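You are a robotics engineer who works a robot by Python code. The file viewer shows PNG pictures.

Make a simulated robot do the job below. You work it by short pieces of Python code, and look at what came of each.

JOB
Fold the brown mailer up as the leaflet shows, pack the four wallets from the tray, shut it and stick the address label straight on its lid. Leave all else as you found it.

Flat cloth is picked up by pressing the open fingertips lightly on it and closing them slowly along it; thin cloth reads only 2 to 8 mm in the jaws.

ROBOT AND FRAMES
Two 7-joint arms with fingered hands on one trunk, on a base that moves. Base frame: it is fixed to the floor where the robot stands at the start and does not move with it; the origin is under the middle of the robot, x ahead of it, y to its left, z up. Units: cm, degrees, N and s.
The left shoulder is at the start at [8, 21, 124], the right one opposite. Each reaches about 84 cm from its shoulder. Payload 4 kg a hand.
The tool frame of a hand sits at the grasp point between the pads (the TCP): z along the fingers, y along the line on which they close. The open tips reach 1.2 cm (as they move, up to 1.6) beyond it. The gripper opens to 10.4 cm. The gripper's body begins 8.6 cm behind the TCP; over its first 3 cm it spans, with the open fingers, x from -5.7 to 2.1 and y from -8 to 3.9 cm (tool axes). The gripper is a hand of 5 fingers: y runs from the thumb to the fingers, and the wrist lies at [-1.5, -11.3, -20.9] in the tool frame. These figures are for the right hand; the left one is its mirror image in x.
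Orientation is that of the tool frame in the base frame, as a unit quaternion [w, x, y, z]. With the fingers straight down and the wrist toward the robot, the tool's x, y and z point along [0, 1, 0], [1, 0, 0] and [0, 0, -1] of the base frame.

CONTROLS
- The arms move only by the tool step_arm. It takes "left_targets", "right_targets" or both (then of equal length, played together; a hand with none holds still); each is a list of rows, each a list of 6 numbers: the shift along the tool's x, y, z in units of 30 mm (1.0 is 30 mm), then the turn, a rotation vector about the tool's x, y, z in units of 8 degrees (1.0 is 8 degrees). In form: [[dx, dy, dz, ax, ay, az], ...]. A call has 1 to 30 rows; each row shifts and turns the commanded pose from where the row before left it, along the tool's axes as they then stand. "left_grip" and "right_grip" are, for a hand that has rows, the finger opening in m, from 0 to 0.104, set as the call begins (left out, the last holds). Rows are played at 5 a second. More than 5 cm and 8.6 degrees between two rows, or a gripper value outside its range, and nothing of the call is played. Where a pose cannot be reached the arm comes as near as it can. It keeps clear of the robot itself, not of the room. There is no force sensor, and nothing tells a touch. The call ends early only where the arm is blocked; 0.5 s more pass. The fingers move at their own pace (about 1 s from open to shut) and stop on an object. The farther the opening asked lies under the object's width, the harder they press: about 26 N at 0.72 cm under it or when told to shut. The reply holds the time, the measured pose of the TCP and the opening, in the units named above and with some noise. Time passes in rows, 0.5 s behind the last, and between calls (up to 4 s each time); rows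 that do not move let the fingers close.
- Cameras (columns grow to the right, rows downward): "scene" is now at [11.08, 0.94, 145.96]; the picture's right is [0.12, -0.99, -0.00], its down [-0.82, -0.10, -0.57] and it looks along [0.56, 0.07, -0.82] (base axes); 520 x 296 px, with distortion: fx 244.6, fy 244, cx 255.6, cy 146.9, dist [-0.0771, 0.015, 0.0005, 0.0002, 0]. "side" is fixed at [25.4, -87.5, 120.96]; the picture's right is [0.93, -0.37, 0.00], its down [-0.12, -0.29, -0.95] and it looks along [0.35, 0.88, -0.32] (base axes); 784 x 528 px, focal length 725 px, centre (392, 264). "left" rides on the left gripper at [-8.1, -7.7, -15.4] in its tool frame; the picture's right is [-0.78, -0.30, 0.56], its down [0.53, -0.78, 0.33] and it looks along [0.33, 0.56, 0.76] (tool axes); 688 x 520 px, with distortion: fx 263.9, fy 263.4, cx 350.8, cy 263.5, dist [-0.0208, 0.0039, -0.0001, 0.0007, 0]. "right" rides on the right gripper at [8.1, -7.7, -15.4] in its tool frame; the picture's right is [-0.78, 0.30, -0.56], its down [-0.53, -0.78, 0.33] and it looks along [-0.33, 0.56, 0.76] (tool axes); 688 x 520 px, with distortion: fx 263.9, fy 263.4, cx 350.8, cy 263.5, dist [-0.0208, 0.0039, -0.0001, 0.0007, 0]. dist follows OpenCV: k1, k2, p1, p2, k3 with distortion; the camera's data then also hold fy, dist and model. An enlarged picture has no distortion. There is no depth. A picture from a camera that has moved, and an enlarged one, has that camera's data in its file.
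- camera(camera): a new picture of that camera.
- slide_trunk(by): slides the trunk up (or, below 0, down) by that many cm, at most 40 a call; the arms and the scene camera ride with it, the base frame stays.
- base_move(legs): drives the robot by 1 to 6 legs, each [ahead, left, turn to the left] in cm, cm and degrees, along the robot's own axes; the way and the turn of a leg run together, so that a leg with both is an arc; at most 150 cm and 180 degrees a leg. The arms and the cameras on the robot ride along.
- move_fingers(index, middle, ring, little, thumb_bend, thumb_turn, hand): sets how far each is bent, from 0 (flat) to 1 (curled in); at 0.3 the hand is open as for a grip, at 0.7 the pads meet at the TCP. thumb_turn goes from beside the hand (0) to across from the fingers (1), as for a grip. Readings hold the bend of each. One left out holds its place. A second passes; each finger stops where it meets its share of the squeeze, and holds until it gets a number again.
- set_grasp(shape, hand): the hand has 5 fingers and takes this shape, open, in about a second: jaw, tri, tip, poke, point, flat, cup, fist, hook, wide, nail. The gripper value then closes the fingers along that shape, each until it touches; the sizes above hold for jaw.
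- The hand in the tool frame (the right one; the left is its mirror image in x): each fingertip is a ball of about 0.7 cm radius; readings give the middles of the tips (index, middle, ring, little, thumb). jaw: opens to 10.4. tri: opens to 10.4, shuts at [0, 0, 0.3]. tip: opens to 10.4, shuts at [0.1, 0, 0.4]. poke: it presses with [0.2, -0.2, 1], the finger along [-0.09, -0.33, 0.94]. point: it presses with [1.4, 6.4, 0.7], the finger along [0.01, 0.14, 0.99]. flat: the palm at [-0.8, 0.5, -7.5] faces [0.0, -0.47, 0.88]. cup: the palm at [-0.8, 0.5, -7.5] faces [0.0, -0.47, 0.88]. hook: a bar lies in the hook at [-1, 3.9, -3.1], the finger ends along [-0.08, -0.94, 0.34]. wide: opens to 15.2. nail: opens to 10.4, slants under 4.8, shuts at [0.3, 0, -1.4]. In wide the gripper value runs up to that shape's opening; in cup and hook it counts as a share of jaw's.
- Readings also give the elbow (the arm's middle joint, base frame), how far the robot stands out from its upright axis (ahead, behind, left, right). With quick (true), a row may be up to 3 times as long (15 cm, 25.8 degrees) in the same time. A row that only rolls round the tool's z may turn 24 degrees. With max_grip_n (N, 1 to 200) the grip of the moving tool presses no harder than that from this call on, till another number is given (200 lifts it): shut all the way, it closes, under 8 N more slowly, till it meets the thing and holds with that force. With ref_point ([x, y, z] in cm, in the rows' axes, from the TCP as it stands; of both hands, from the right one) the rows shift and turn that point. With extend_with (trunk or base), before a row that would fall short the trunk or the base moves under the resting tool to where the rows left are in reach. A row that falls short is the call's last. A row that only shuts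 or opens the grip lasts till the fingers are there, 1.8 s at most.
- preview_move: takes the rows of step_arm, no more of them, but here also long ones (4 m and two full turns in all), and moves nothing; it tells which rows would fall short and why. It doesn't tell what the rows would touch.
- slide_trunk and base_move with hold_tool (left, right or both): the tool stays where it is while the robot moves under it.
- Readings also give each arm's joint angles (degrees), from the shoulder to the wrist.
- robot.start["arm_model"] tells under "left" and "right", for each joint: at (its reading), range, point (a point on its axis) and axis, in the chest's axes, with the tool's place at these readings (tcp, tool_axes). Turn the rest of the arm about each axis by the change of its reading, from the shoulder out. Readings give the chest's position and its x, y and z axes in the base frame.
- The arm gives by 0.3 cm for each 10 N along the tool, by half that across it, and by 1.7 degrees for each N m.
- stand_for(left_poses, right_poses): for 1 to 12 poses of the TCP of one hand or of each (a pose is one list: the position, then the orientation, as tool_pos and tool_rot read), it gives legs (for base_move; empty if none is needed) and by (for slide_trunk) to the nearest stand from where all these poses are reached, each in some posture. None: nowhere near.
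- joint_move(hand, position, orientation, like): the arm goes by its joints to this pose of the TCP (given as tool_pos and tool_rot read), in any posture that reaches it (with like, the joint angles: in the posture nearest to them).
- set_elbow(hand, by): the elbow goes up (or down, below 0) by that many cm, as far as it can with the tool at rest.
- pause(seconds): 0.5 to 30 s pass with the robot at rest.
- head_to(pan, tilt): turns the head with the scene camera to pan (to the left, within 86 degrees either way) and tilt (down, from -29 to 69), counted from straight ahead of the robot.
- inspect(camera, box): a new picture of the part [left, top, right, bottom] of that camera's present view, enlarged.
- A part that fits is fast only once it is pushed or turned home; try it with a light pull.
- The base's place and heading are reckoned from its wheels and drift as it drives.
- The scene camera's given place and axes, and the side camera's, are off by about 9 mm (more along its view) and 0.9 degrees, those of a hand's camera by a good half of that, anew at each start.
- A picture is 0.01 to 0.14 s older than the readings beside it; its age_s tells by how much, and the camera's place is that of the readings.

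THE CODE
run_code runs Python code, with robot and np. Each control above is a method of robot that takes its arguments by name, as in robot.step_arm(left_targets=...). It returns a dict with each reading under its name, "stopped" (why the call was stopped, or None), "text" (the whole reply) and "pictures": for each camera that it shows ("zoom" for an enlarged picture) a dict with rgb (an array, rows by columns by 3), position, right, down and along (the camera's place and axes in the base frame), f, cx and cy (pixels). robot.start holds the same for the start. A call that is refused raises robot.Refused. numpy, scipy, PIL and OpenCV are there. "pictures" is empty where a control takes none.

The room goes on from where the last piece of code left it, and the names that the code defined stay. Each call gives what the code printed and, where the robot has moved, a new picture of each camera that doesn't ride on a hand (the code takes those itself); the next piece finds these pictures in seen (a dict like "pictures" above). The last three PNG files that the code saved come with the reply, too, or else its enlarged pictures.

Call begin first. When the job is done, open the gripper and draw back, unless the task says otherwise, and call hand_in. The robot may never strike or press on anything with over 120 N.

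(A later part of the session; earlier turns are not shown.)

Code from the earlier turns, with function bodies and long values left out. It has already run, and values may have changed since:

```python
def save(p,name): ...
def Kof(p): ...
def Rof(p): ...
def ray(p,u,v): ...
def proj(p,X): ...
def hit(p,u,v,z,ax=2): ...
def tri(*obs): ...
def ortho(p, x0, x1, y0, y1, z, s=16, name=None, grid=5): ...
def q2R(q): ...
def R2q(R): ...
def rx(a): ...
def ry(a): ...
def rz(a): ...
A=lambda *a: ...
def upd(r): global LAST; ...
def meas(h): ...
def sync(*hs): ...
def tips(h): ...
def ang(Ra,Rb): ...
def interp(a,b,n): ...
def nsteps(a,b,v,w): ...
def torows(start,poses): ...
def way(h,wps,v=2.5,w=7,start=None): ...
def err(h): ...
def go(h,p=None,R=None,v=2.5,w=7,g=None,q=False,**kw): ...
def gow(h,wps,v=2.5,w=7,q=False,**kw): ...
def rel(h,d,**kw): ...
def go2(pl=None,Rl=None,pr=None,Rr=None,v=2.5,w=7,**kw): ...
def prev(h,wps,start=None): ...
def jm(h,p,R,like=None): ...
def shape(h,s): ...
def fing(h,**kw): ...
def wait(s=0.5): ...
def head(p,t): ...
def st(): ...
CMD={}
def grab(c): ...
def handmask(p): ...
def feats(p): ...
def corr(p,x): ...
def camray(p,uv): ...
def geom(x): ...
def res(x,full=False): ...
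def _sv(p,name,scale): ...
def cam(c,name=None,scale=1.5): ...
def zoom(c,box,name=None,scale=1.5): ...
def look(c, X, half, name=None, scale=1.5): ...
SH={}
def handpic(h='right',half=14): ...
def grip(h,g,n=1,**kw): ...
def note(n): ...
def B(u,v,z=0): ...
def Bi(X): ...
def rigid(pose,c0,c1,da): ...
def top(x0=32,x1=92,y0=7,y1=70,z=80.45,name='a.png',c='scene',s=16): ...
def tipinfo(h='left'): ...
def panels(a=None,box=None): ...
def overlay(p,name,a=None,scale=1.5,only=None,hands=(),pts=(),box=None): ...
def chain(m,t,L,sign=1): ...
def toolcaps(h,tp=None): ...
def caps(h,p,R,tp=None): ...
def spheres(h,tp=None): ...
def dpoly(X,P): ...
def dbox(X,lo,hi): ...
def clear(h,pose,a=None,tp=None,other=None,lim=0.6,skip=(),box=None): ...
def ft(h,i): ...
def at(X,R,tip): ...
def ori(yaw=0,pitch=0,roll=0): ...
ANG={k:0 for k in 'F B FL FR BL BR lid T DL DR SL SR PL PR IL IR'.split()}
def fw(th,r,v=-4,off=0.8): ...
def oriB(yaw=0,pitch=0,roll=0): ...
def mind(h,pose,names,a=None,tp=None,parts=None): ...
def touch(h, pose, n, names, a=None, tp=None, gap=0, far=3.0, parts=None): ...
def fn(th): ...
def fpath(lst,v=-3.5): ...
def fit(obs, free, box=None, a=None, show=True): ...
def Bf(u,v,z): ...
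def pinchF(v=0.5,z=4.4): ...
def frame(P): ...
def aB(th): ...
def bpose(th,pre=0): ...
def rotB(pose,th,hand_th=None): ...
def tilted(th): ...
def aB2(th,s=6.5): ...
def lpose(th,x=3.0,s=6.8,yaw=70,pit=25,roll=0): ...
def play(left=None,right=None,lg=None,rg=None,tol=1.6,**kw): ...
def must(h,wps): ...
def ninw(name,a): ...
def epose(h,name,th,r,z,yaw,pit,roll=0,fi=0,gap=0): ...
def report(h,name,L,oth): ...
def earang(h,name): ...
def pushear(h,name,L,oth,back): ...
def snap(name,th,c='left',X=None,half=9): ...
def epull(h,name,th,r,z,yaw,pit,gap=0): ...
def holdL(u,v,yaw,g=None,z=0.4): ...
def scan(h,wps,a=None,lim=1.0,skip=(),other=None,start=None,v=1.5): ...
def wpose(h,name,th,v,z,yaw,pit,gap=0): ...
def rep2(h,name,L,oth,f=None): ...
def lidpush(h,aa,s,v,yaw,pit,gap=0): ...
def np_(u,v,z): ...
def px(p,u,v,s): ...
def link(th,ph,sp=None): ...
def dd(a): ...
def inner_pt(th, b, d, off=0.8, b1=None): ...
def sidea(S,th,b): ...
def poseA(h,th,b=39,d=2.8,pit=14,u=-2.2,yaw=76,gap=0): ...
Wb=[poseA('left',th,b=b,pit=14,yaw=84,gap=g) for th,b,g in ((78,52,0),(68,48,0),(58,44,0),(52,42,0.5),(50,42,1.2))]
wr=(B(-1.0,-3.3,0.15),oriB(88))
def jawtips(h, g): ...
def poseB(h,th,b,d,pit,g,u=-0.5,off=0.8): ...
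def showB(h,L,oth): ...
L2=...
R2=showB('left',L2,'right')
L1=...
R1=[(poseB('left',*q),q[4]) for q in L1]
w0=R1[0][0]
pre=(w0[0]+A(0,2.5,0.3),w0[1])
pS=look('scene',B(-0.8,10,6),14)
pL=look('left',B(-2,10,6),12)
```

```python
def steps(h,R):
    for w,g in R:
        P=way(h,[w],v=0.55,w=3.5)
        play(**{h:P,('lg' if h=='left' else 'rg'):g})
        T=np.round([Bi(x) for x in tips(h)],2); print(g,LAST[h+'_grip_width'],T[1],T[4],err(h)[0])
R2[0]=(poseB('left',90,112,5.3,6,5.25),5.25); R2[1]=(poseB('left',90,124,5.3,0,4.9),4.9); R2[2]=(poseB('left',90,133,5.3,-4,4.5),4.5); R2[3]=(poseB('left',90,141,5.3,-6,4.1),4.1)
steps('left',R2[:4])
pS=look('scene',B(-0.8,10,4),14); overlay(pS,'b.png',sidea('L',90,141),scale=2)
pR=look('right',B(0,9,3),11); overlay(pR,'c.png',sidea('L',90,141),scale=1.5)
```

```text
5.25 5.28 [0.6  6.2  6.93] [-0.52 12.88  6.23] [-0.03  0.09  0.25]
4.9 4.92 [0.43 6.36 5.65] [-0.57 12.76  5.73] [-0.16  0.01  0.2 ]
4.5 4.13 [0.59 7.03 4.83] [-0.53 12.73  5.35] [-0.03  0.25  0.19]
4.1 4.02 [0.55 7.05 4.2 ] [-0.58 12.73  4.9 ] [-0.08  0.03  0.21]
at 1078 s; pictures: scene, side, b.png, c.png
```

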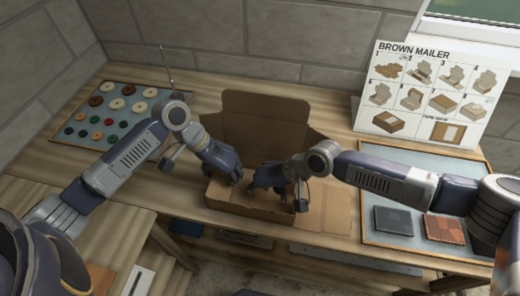

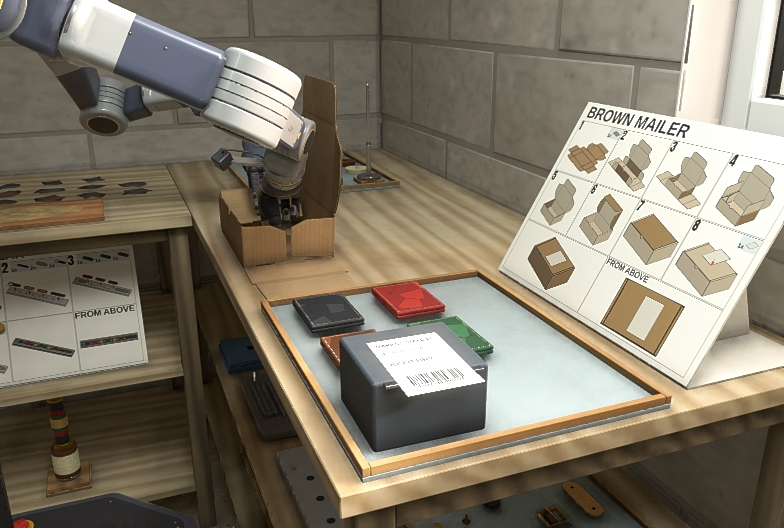

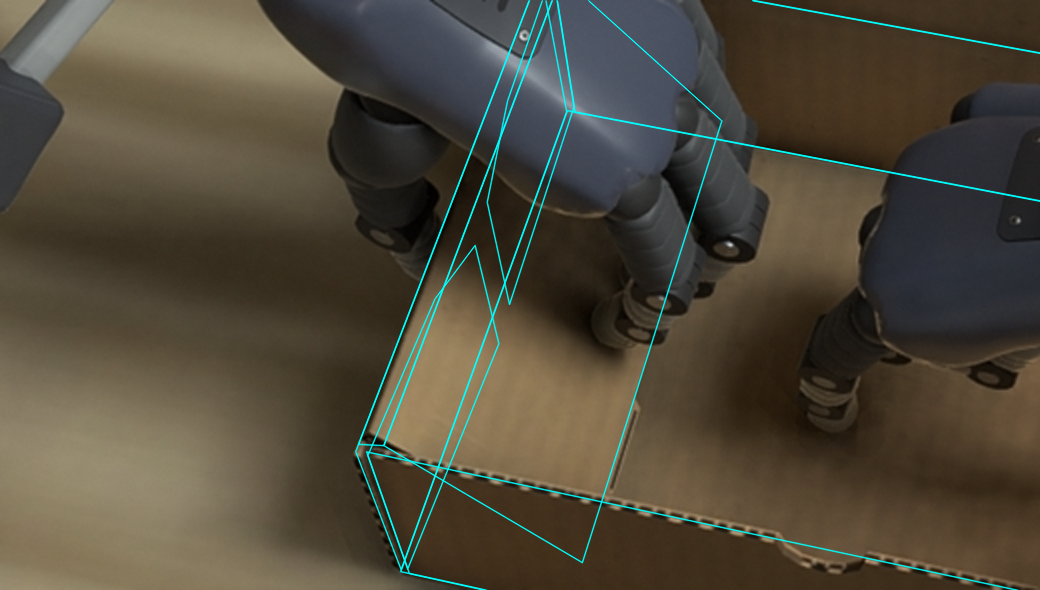

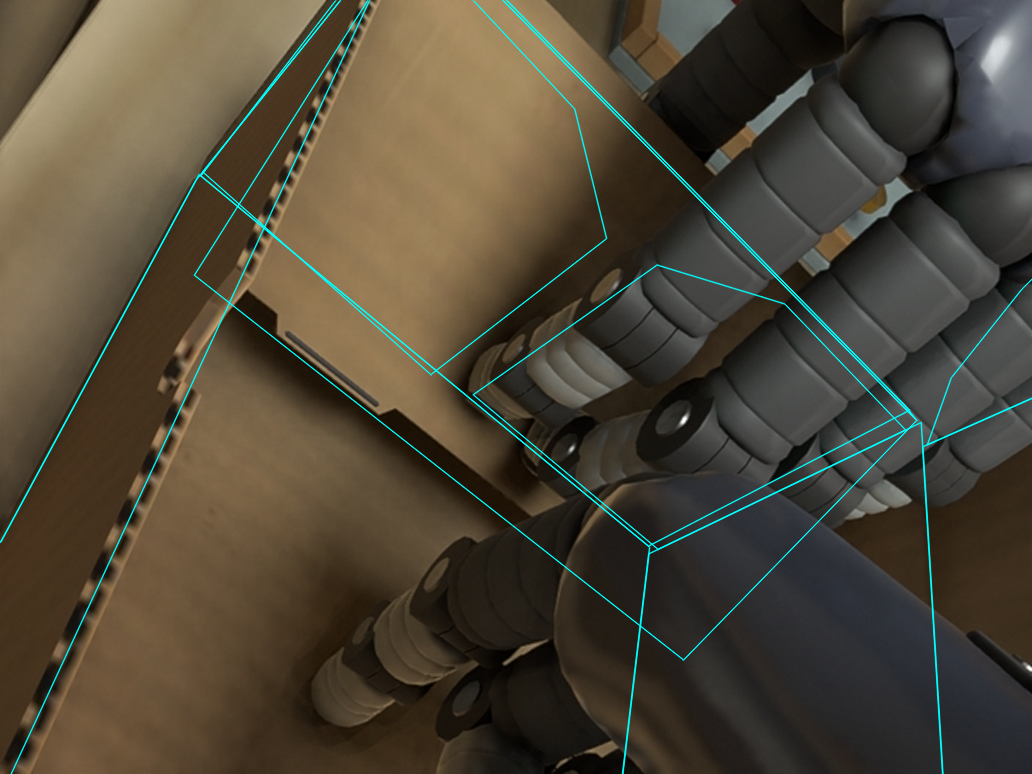

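```python
R3=[(poseB('left',90,b,5.3,p,g),g) for b,p,g in ((148,-8,3.7),(154,-9,3.3),(160,-10,2.85),(166,-10,2.35))]
steps('left',R3)
pS=look('scene',B(-0.8,10,4),12); overlay(pS,'b.png',sidea('L',90,166),scale=2)
pR=look('right',B(-1,10.5,1.5),8,'c.png',1.5)
```

```text
3.7 3.58 [0.54 7.76 3.54] [-0.56 12.59  4.4 ] [-0.06  0.14  0.1 ]
3.3 3.15 [0.51 8.19 3.49] [-0.59 12.51  4.18] [-0.1   0.16  0.28]
2.85 2.66 [0.57 8.85 2.82] [-0.53 12.56  3.83] [0.02 0.28 0.14]
2.35 2.55 [0.55 9.23 2.99] [-0.73 12.59  3.64] [-0.11  0.2   0.32]
at 1081 s; pictures: scene, side, b.png, c.png
```

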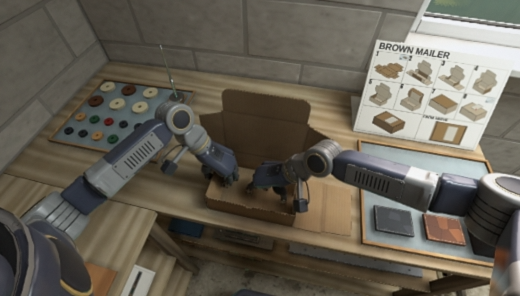

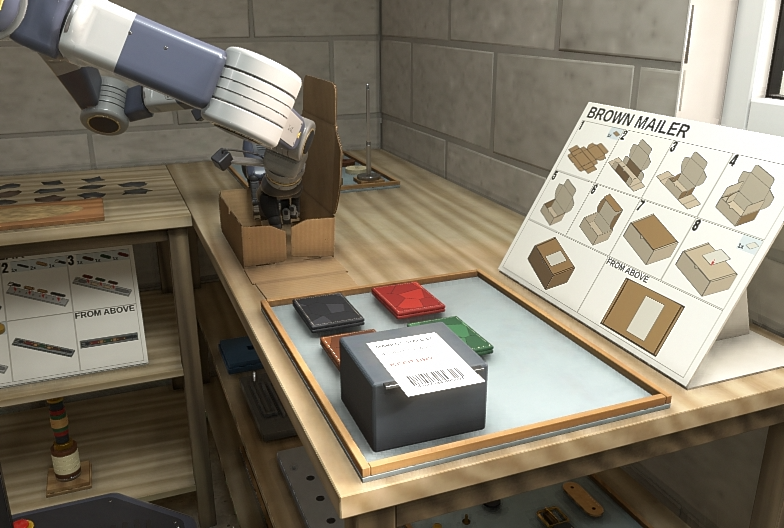

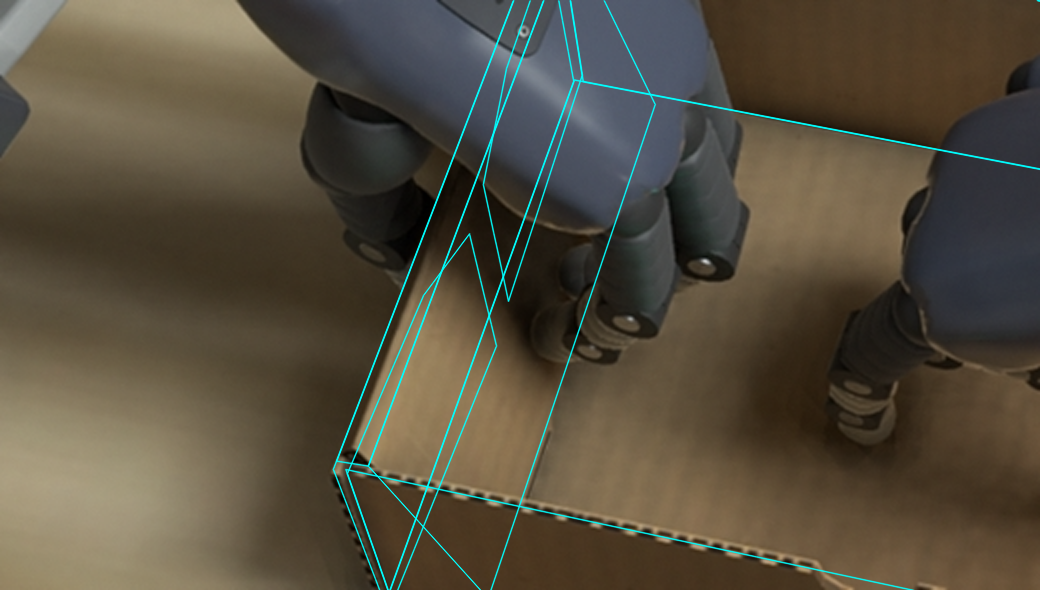

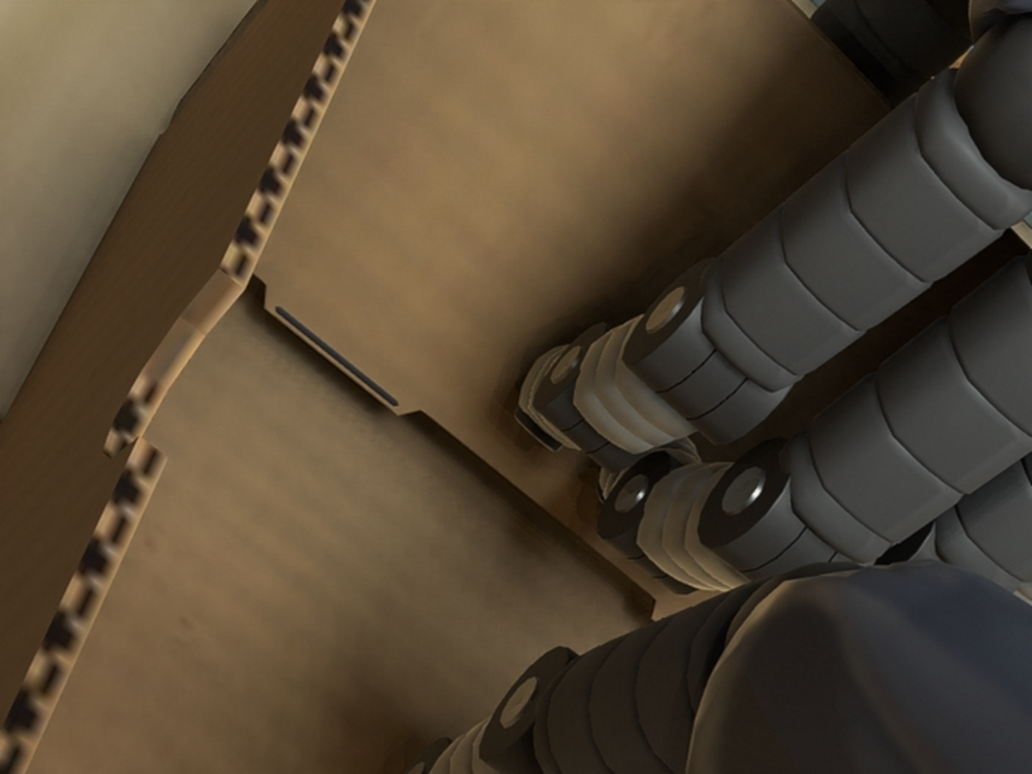

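```python
R4=[(poseB('left',90,b,5.35,p,g),g) for b,p,g in ((171,-9,1.85),(176,-8,1.35),(180,-7,0.85))]
steps('left',R4)
pR=look('right',B(-1,10.5,1.5),8,'a.png',1.3)
grip('left',0.1,4); print(LAST['left_grip_width'],np.round([Bi(x) for x in tips('left')],2),err('left'))
pS=look('scene',B(-0.8,10,4),12); overlay(pS,'b.png',sidea('L',90,180),scale=2)
pR=look('right',B(-1,10.5,1.5),8,'c.png',1.3)
```

```text
1.85 2.07 [0.47 9.78 2.83] [-0.58 12.6   3.38] [-0.08  0.38  0.35]
1.35 1.86 [ 0.54 10.02  2.7 ] [-0.57 12.41  3.12] [-0.07  0.18  0.43]
0.85 1.49 [ 0.45 10.3   2.55] [-0.88 12.59  2.95] [-0.19  0.26  0.45]
1.49 [[-1.23 10.47  2.57]
 [ 0.22 10.33  2.58]
 [ 1.99 10.36  2.88]
 [ 3.59 10.18  4.04]
 [-0.72 12.56  2.99]] (array([-0.23,  0.27,  0.43]), np.float64(0.09))
at 1084 s; pictures: scene, side, a.png, b.png, c.png
```

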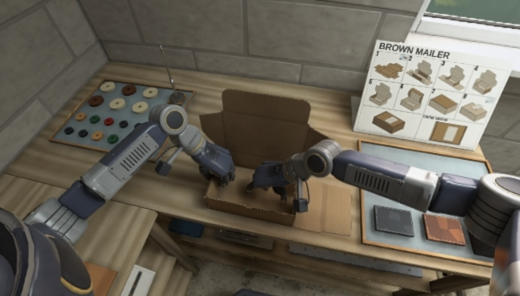

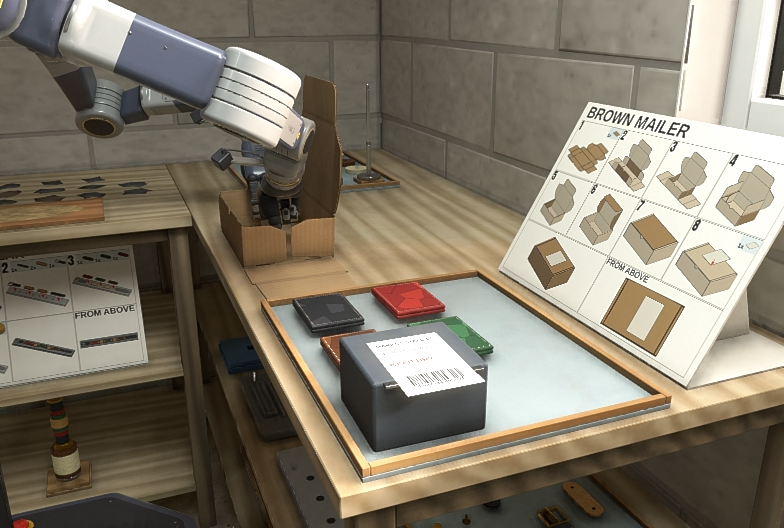

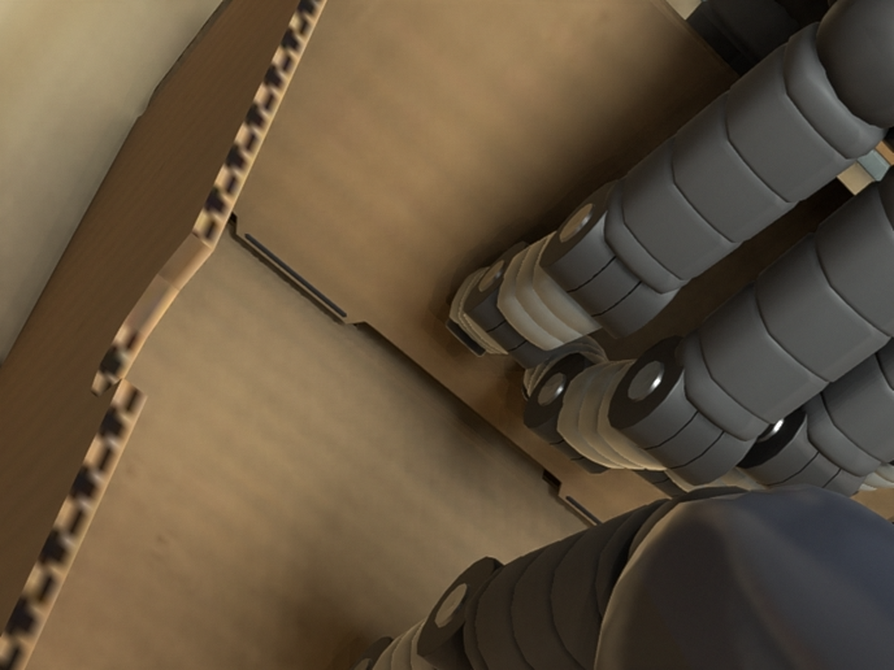

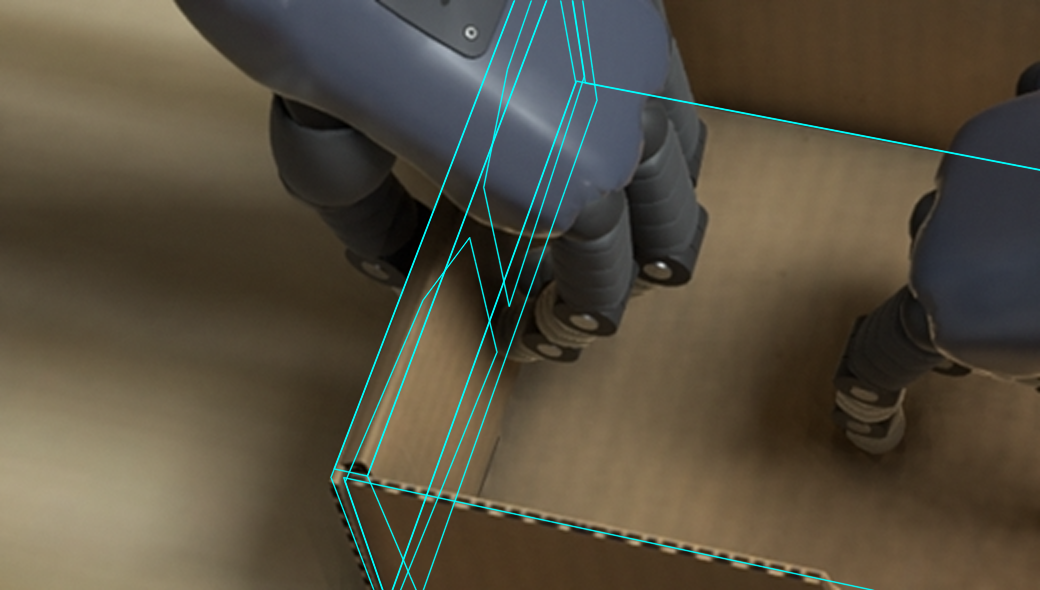

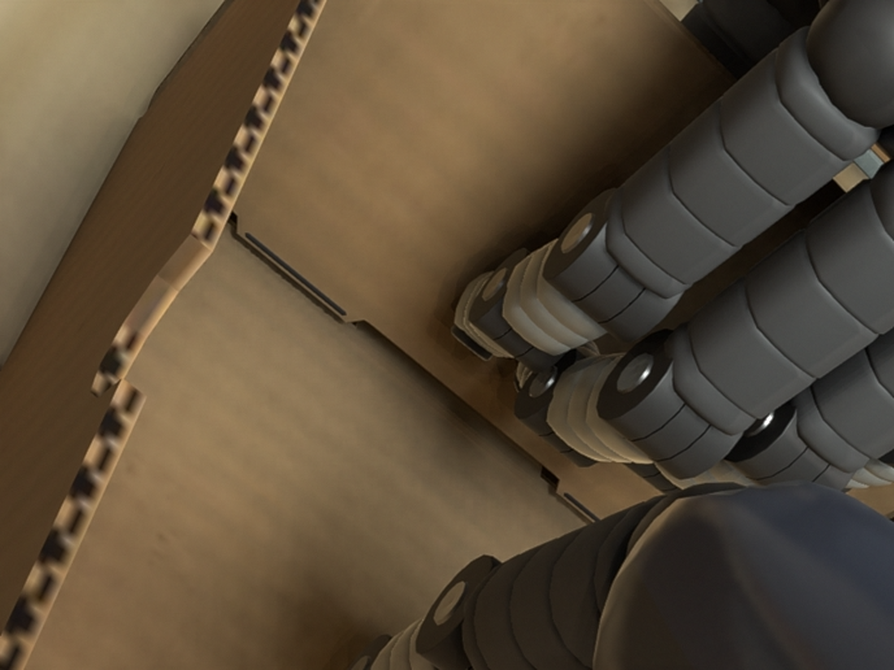

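```python
pR=look('right',B(-3.8,11.1,0.4),3.5,'a.png',1.5)
pS=look('scene',B(-4,11.1,0.6),5,'b.png',2)
pL=look('left',B(-6,11.5,6),5,'c.png',1.3)
```

```text
at 1084 s; pictures: a.png, b.png, c.png
```

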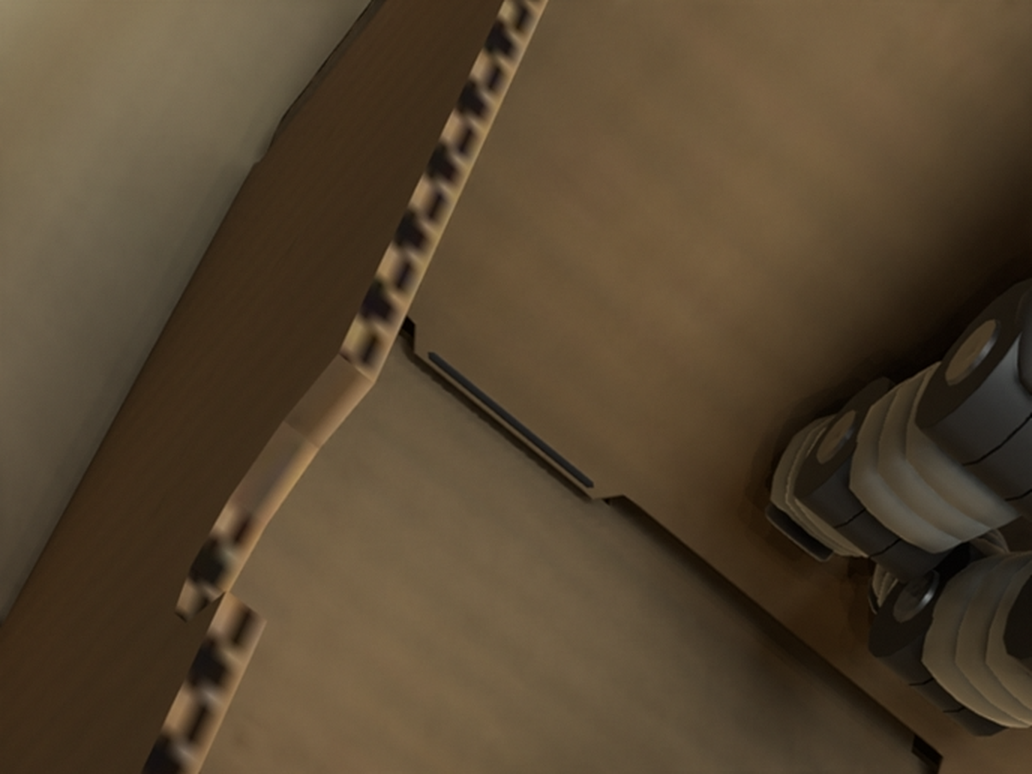

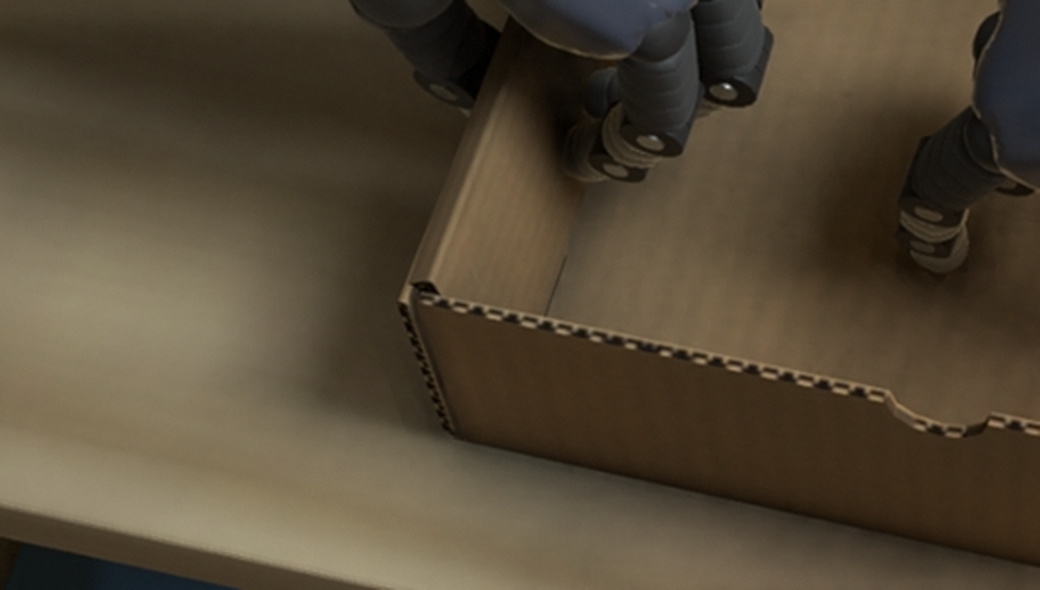

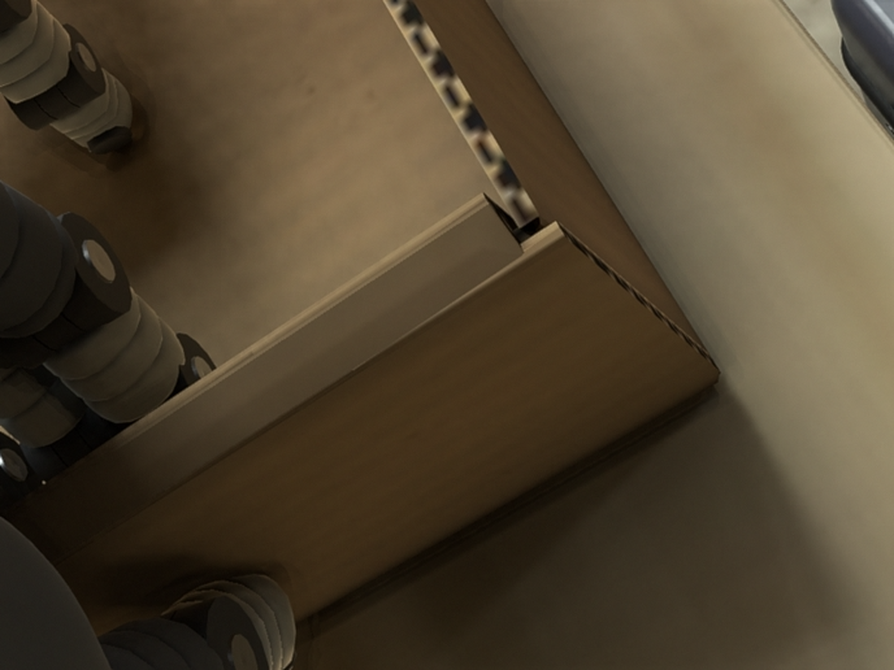

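```python
w=CMD['left']
gow('left',[(w[0]+A(0,0,-0.6),w[1])],v=0.15,q=True); print(LAST['left_grip_width'],np.round([Bi(x) for x in tips('left')],2),err('left'))
pR=look('right',B(-3.8,11.1,0.4),3.5,'a.png',1.5)
pL=look('left',B(-6,11.5,6),5,'c.png',1.3)
```

```text
1.46 [[-1.13 10.67  2.35]
 [ 0.28 10.61  2.43]
 [ 2.02 10.51  2.67]
 [ 3.63 10.22  3.76]
 [-0.67 12.59  2.67]] (array([-0.18,  0.3 ,  0.72]), np.float64(0.46))
at 1085 s; pictures: scene, side, a.png, c.png
```

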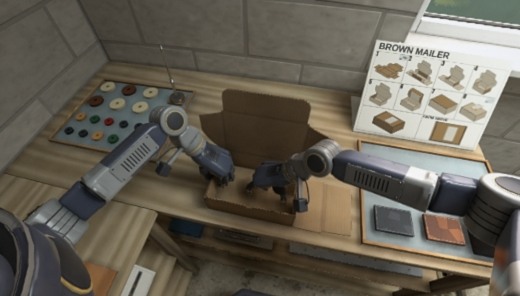

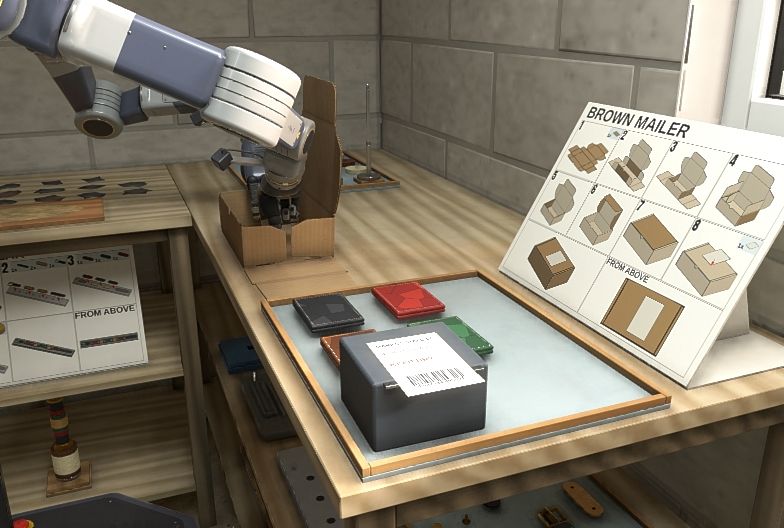

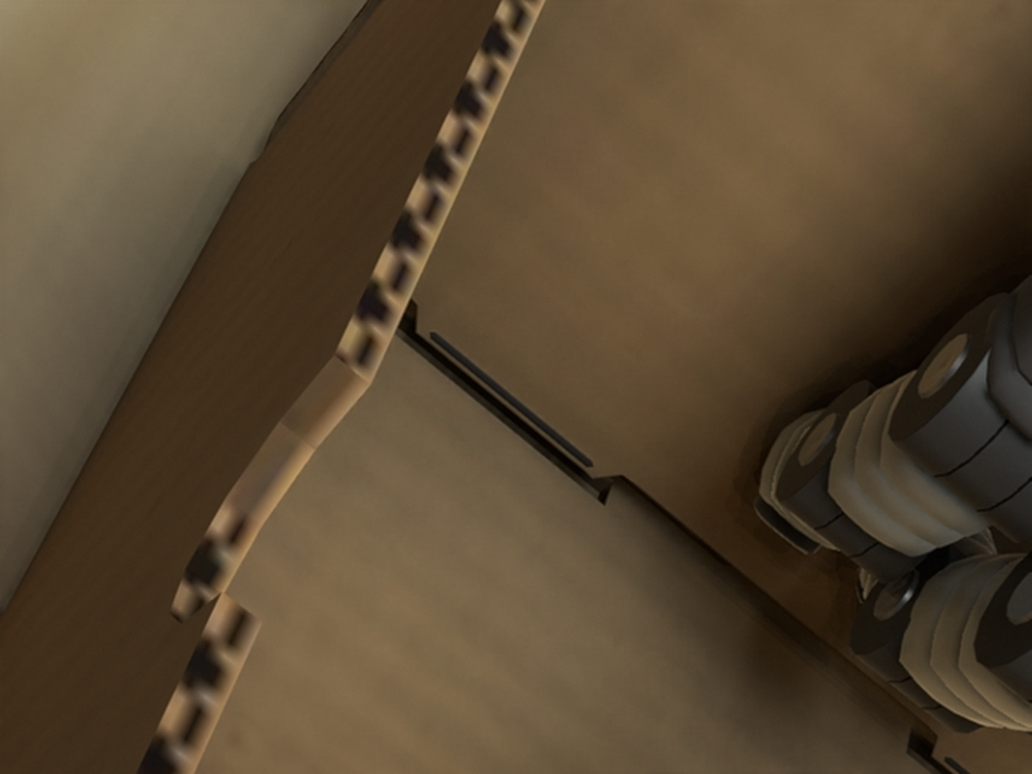

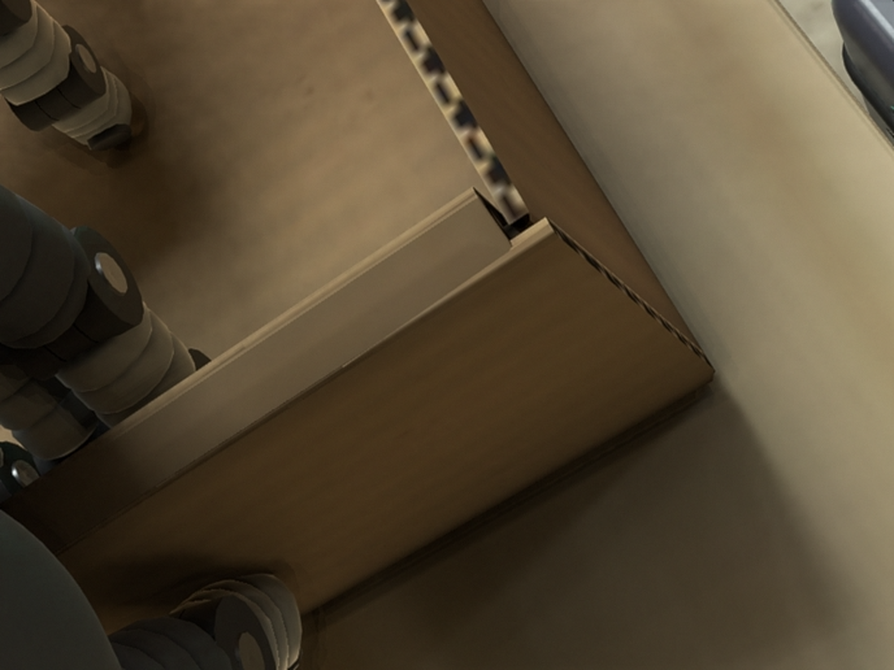

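```python
pD=look('side',B(-6.5,11.3,7),3); overlay(pD,'a.png',sidea('L',90,180),scale=1.5,only=['F','IL','PL','SL'])
pR=look('right',B(-6.5,11.3,7),3.5); overlay(pR,'b.png',sidea('L',90,180),scale=1.5,only=['F','IL','PL','SL'])
pR2=look('right',B(-3.8,11.1,0.4),3.5); overlay(pR2,'c.png',sidea('L',90,180),scale=1.5,only=['F','IL','base'],pts=[B(-2.45,10.98,0.2),B(-2.45,11.42,0.2),B(-5.65,10.98,0.2)])
```

```text
at 1085 s; pictures: a.png, b.png, c.png
```

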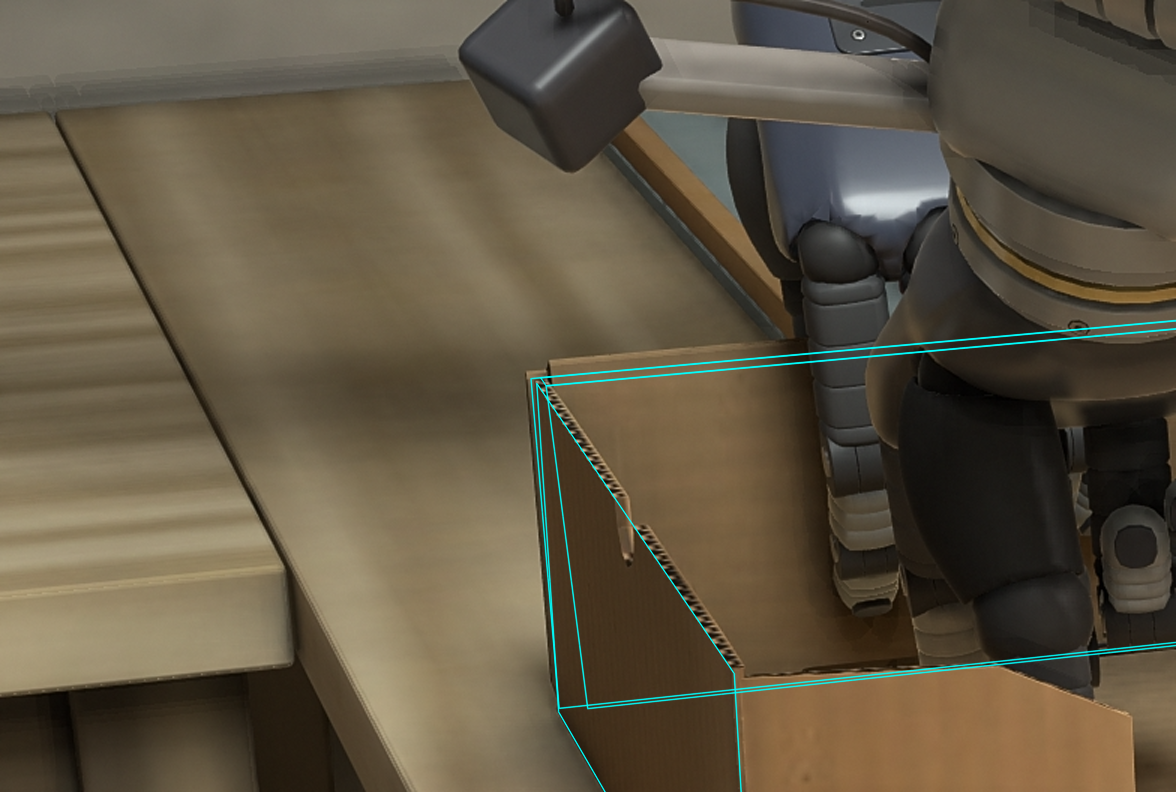

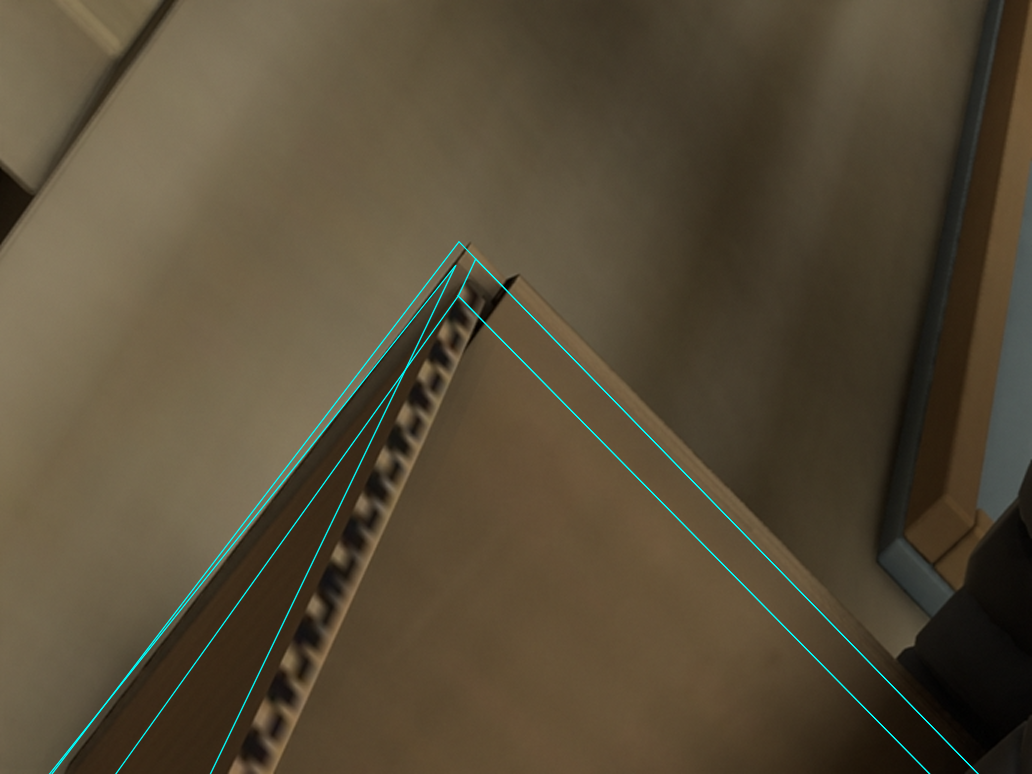

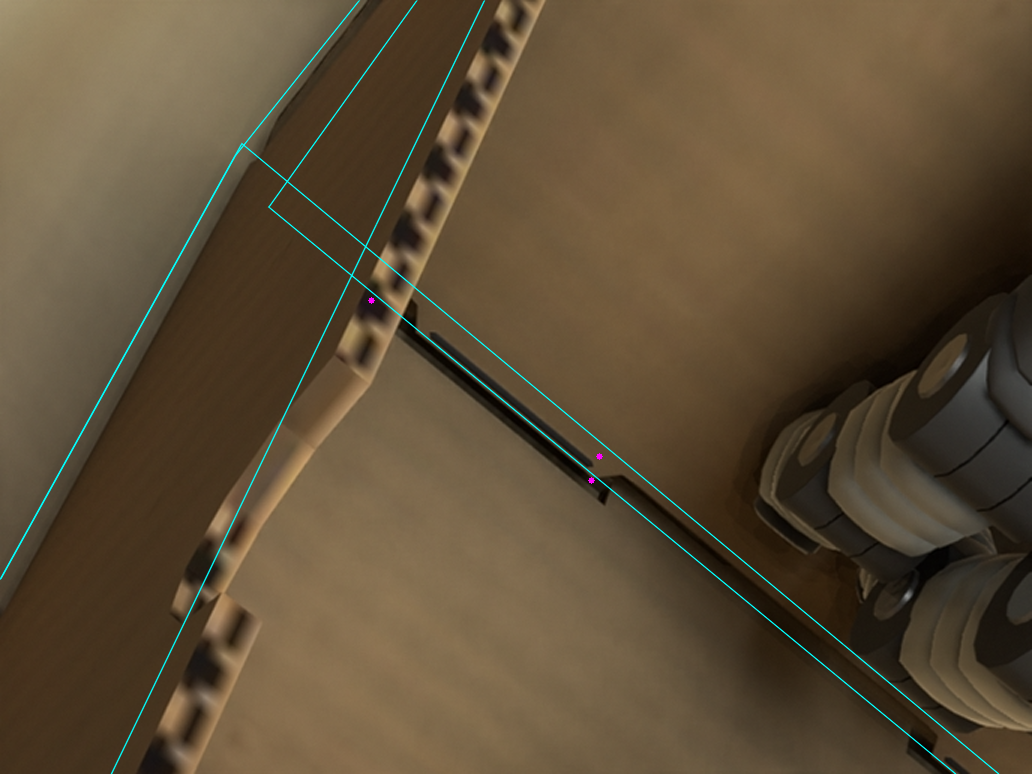

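```python
grip('left',1.3,3); print(LAST['left_grip_width'],np.round([Bi(x) for x in tips('left')],2)[[0,1,4]],err('left'))
pR=look('right',B(-3.8,11.1,0.4),3.5,'a.png',1.2)
grip('left',2.0,3); print(LAST['left_grip_width'],np.round([Bi(x) for x in tips('left')],2)[[0,1,4]],err('left'))
pR=look('right',B(-3.8,11.1,0.4),3.5,'b.png',1.2)
```

```text
1.37 [[-1.34 10.5   1.74]
 [ 0.38 10.32  1.76]
 [-0.69 12.61  2.01]] (array([-0.17,  0.2 ,  0.26]), np.float64(0.23))
1.9 [[-1.2  10.18  1.61]
 [ 0.48 10.11  1.58]
 [-0.66 12.95  2.05]] (array([-0.13,  0.22,  0.15]), np.float64(0.23))
at 1088 s; pictures: scene, side, a.png, b.png
```

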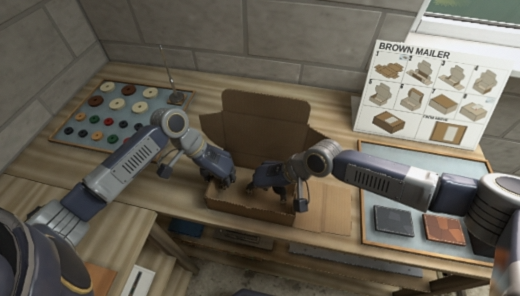

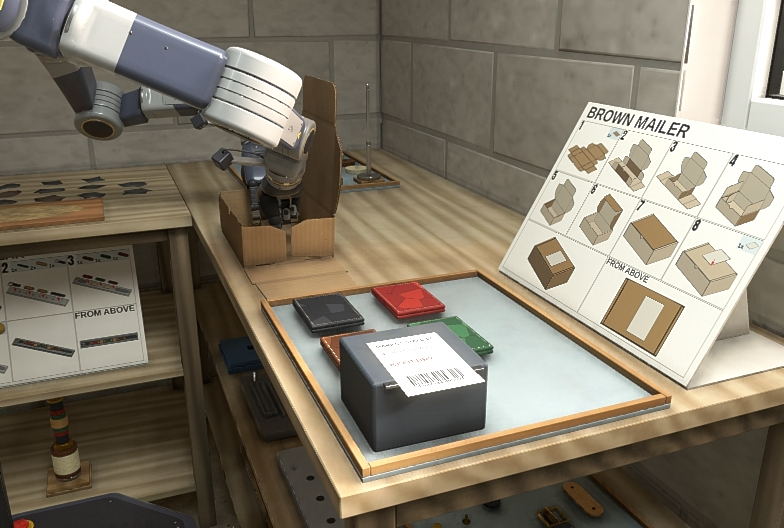

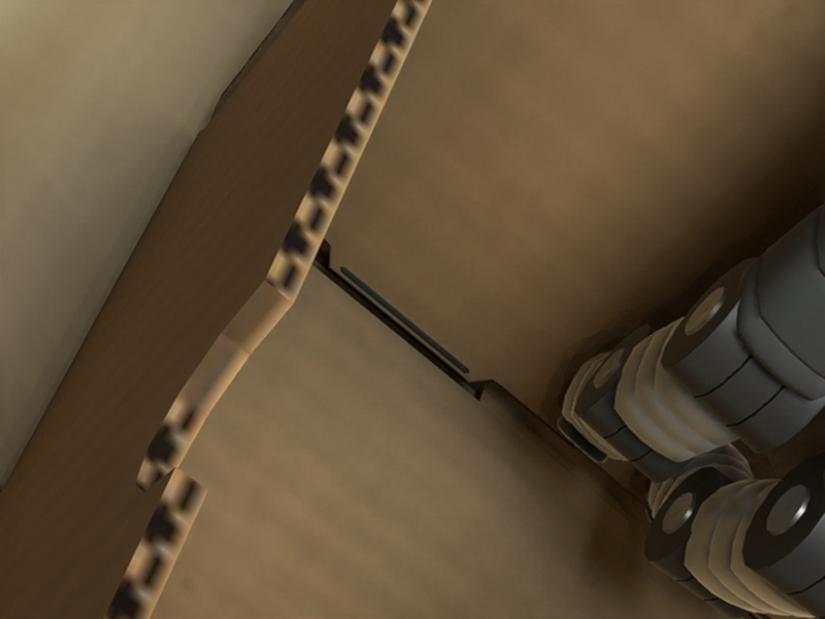

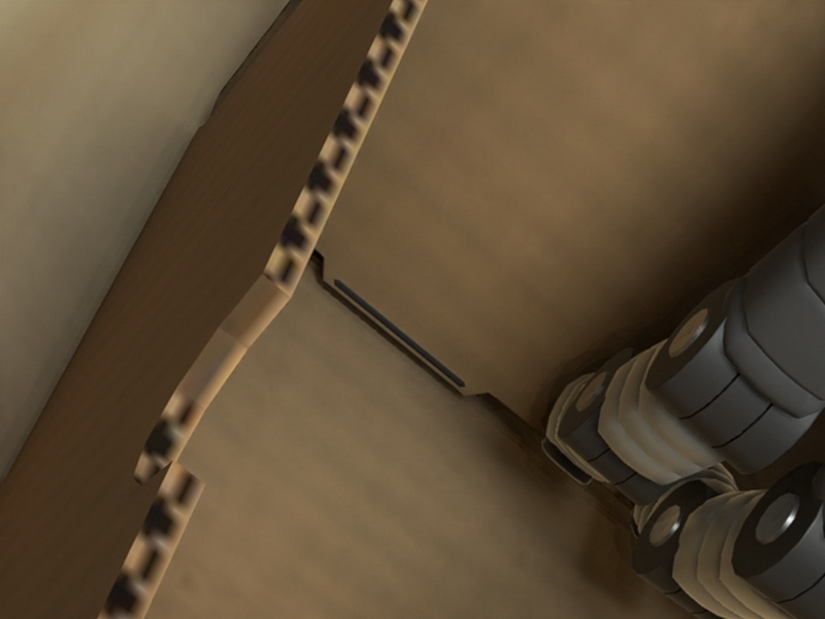

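```python
grip('left',1.0,3); print(LAST['left_grip_width'],np.round([Bi(x) for x in tips('left')],2)[[0,1,4]],err('left'))
ANG.update(SL=90,PL=60,IL=121)
N,P,Rr=spheres('right',SH['poke'][1]); 
import collections
for n in sorted(set(N)):
    m=np.array([k==n for k in N]); print(n,P[m].min(0).round(1),P[m].max(0).round(1),Rr[m].max())
print(SH['poke'],SH['point'])
```

```text
1.21 [[-1.1  10.64  1.52]
 [ 0.53 10.6   1.66]
 [-0.55 12.53  2.04]] (array([-0.02,  0.41,  0.08]), np.float64(0.3))
brk [  1.  -9. -18.] [  8.1  -8.5 -17. ] 1.0
cam [  8.1  -8.8 -17. ] [  8.6  -7.9 -15.8] 2.2
ix1 [ 0.7  2.2 -8.1] [ 1.2  2.8 -3.9] 0.95
ix2 [ 0.4  1.4 -3.9] [ 0.7  2.2 -1.3] 0.85
ix3 [ 0.2  0.6 -1.3] [0.4 1.4 0.5] 0.72
lt1 [-4.7  2.2 -8.5] [-4.2  2.4 -5. ] 0.95
lt2 [-4.2  0.4 -5. ] [-3.8  2.4 -4.4] 0.85
lt3 [-3.8 -0.8 -5.6] [-3.8  0.4 -4.4] 0.72
md1 [-1.1  3.3 -8.2] [-1.   3.8 -3.4] 0.95
md2 [-1.   1.  -3.4] [-0.9  3.8 -2.8] 0.85
md3 [-0.9 -0.3 -4.4] [-0.9  1.  -2.8] 0.72
palm [ -4.7  -5.  -13.5] [ 1.2  2.9 -8.5] 2.6
rg1 [-3.   2.9 -8.4] [-2.7  3.2 -4. ] 0.95
rg2 [-2.7  0.5 -4. ] [-2.4  3.2 -3.6] 0.85
rg3 [-2.5 -0.7 -5.2] [-2.4  0.5 -3.6] 0.72
th1 [  0.3  -4.2 -10.6] [ 1.  -3.6 -6.5] 1.5
th2 [ 1.  -4.2 -6.5] [ 1.2 -2.4 -4.2] 0.95
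th3 [ 1.  -2.4 -4.2] [ 1.2 -0.  -3.6] 0.75
wr2 [ -1.5 -12.3 -25. ] [ -1.5 -11.3 -20.9] 5.2
wrist [ -1.5 -11.3 -20.9] [ -1.5  -6.5 -14.8] 4.2
([0.67, 0.91, 0.93, 0.93, 1.0, 0.95], array([[ 0.2 ,  0.56,  0.48],
       [-0.9 , -0.26, -4.37],
       [-2.46, -0.68, -5.21],
       [-3.82, -0.79, -5.6 ],
       [ 1.05, -0.05, -3.63]])) ([0.28, 0.97, 0.98, 0.95, 1.0, 0.58], array([[ 1.39,  6.38,  0.02],
       [-0.98, -0.78, -5.25],
       [-2.51, -0.97, -5.97],
       [-3.68, -1.07, -6.  ],
       [ 1.83,  3.28, -2.86]]))
at 1089 s; pictures: scene, side
```

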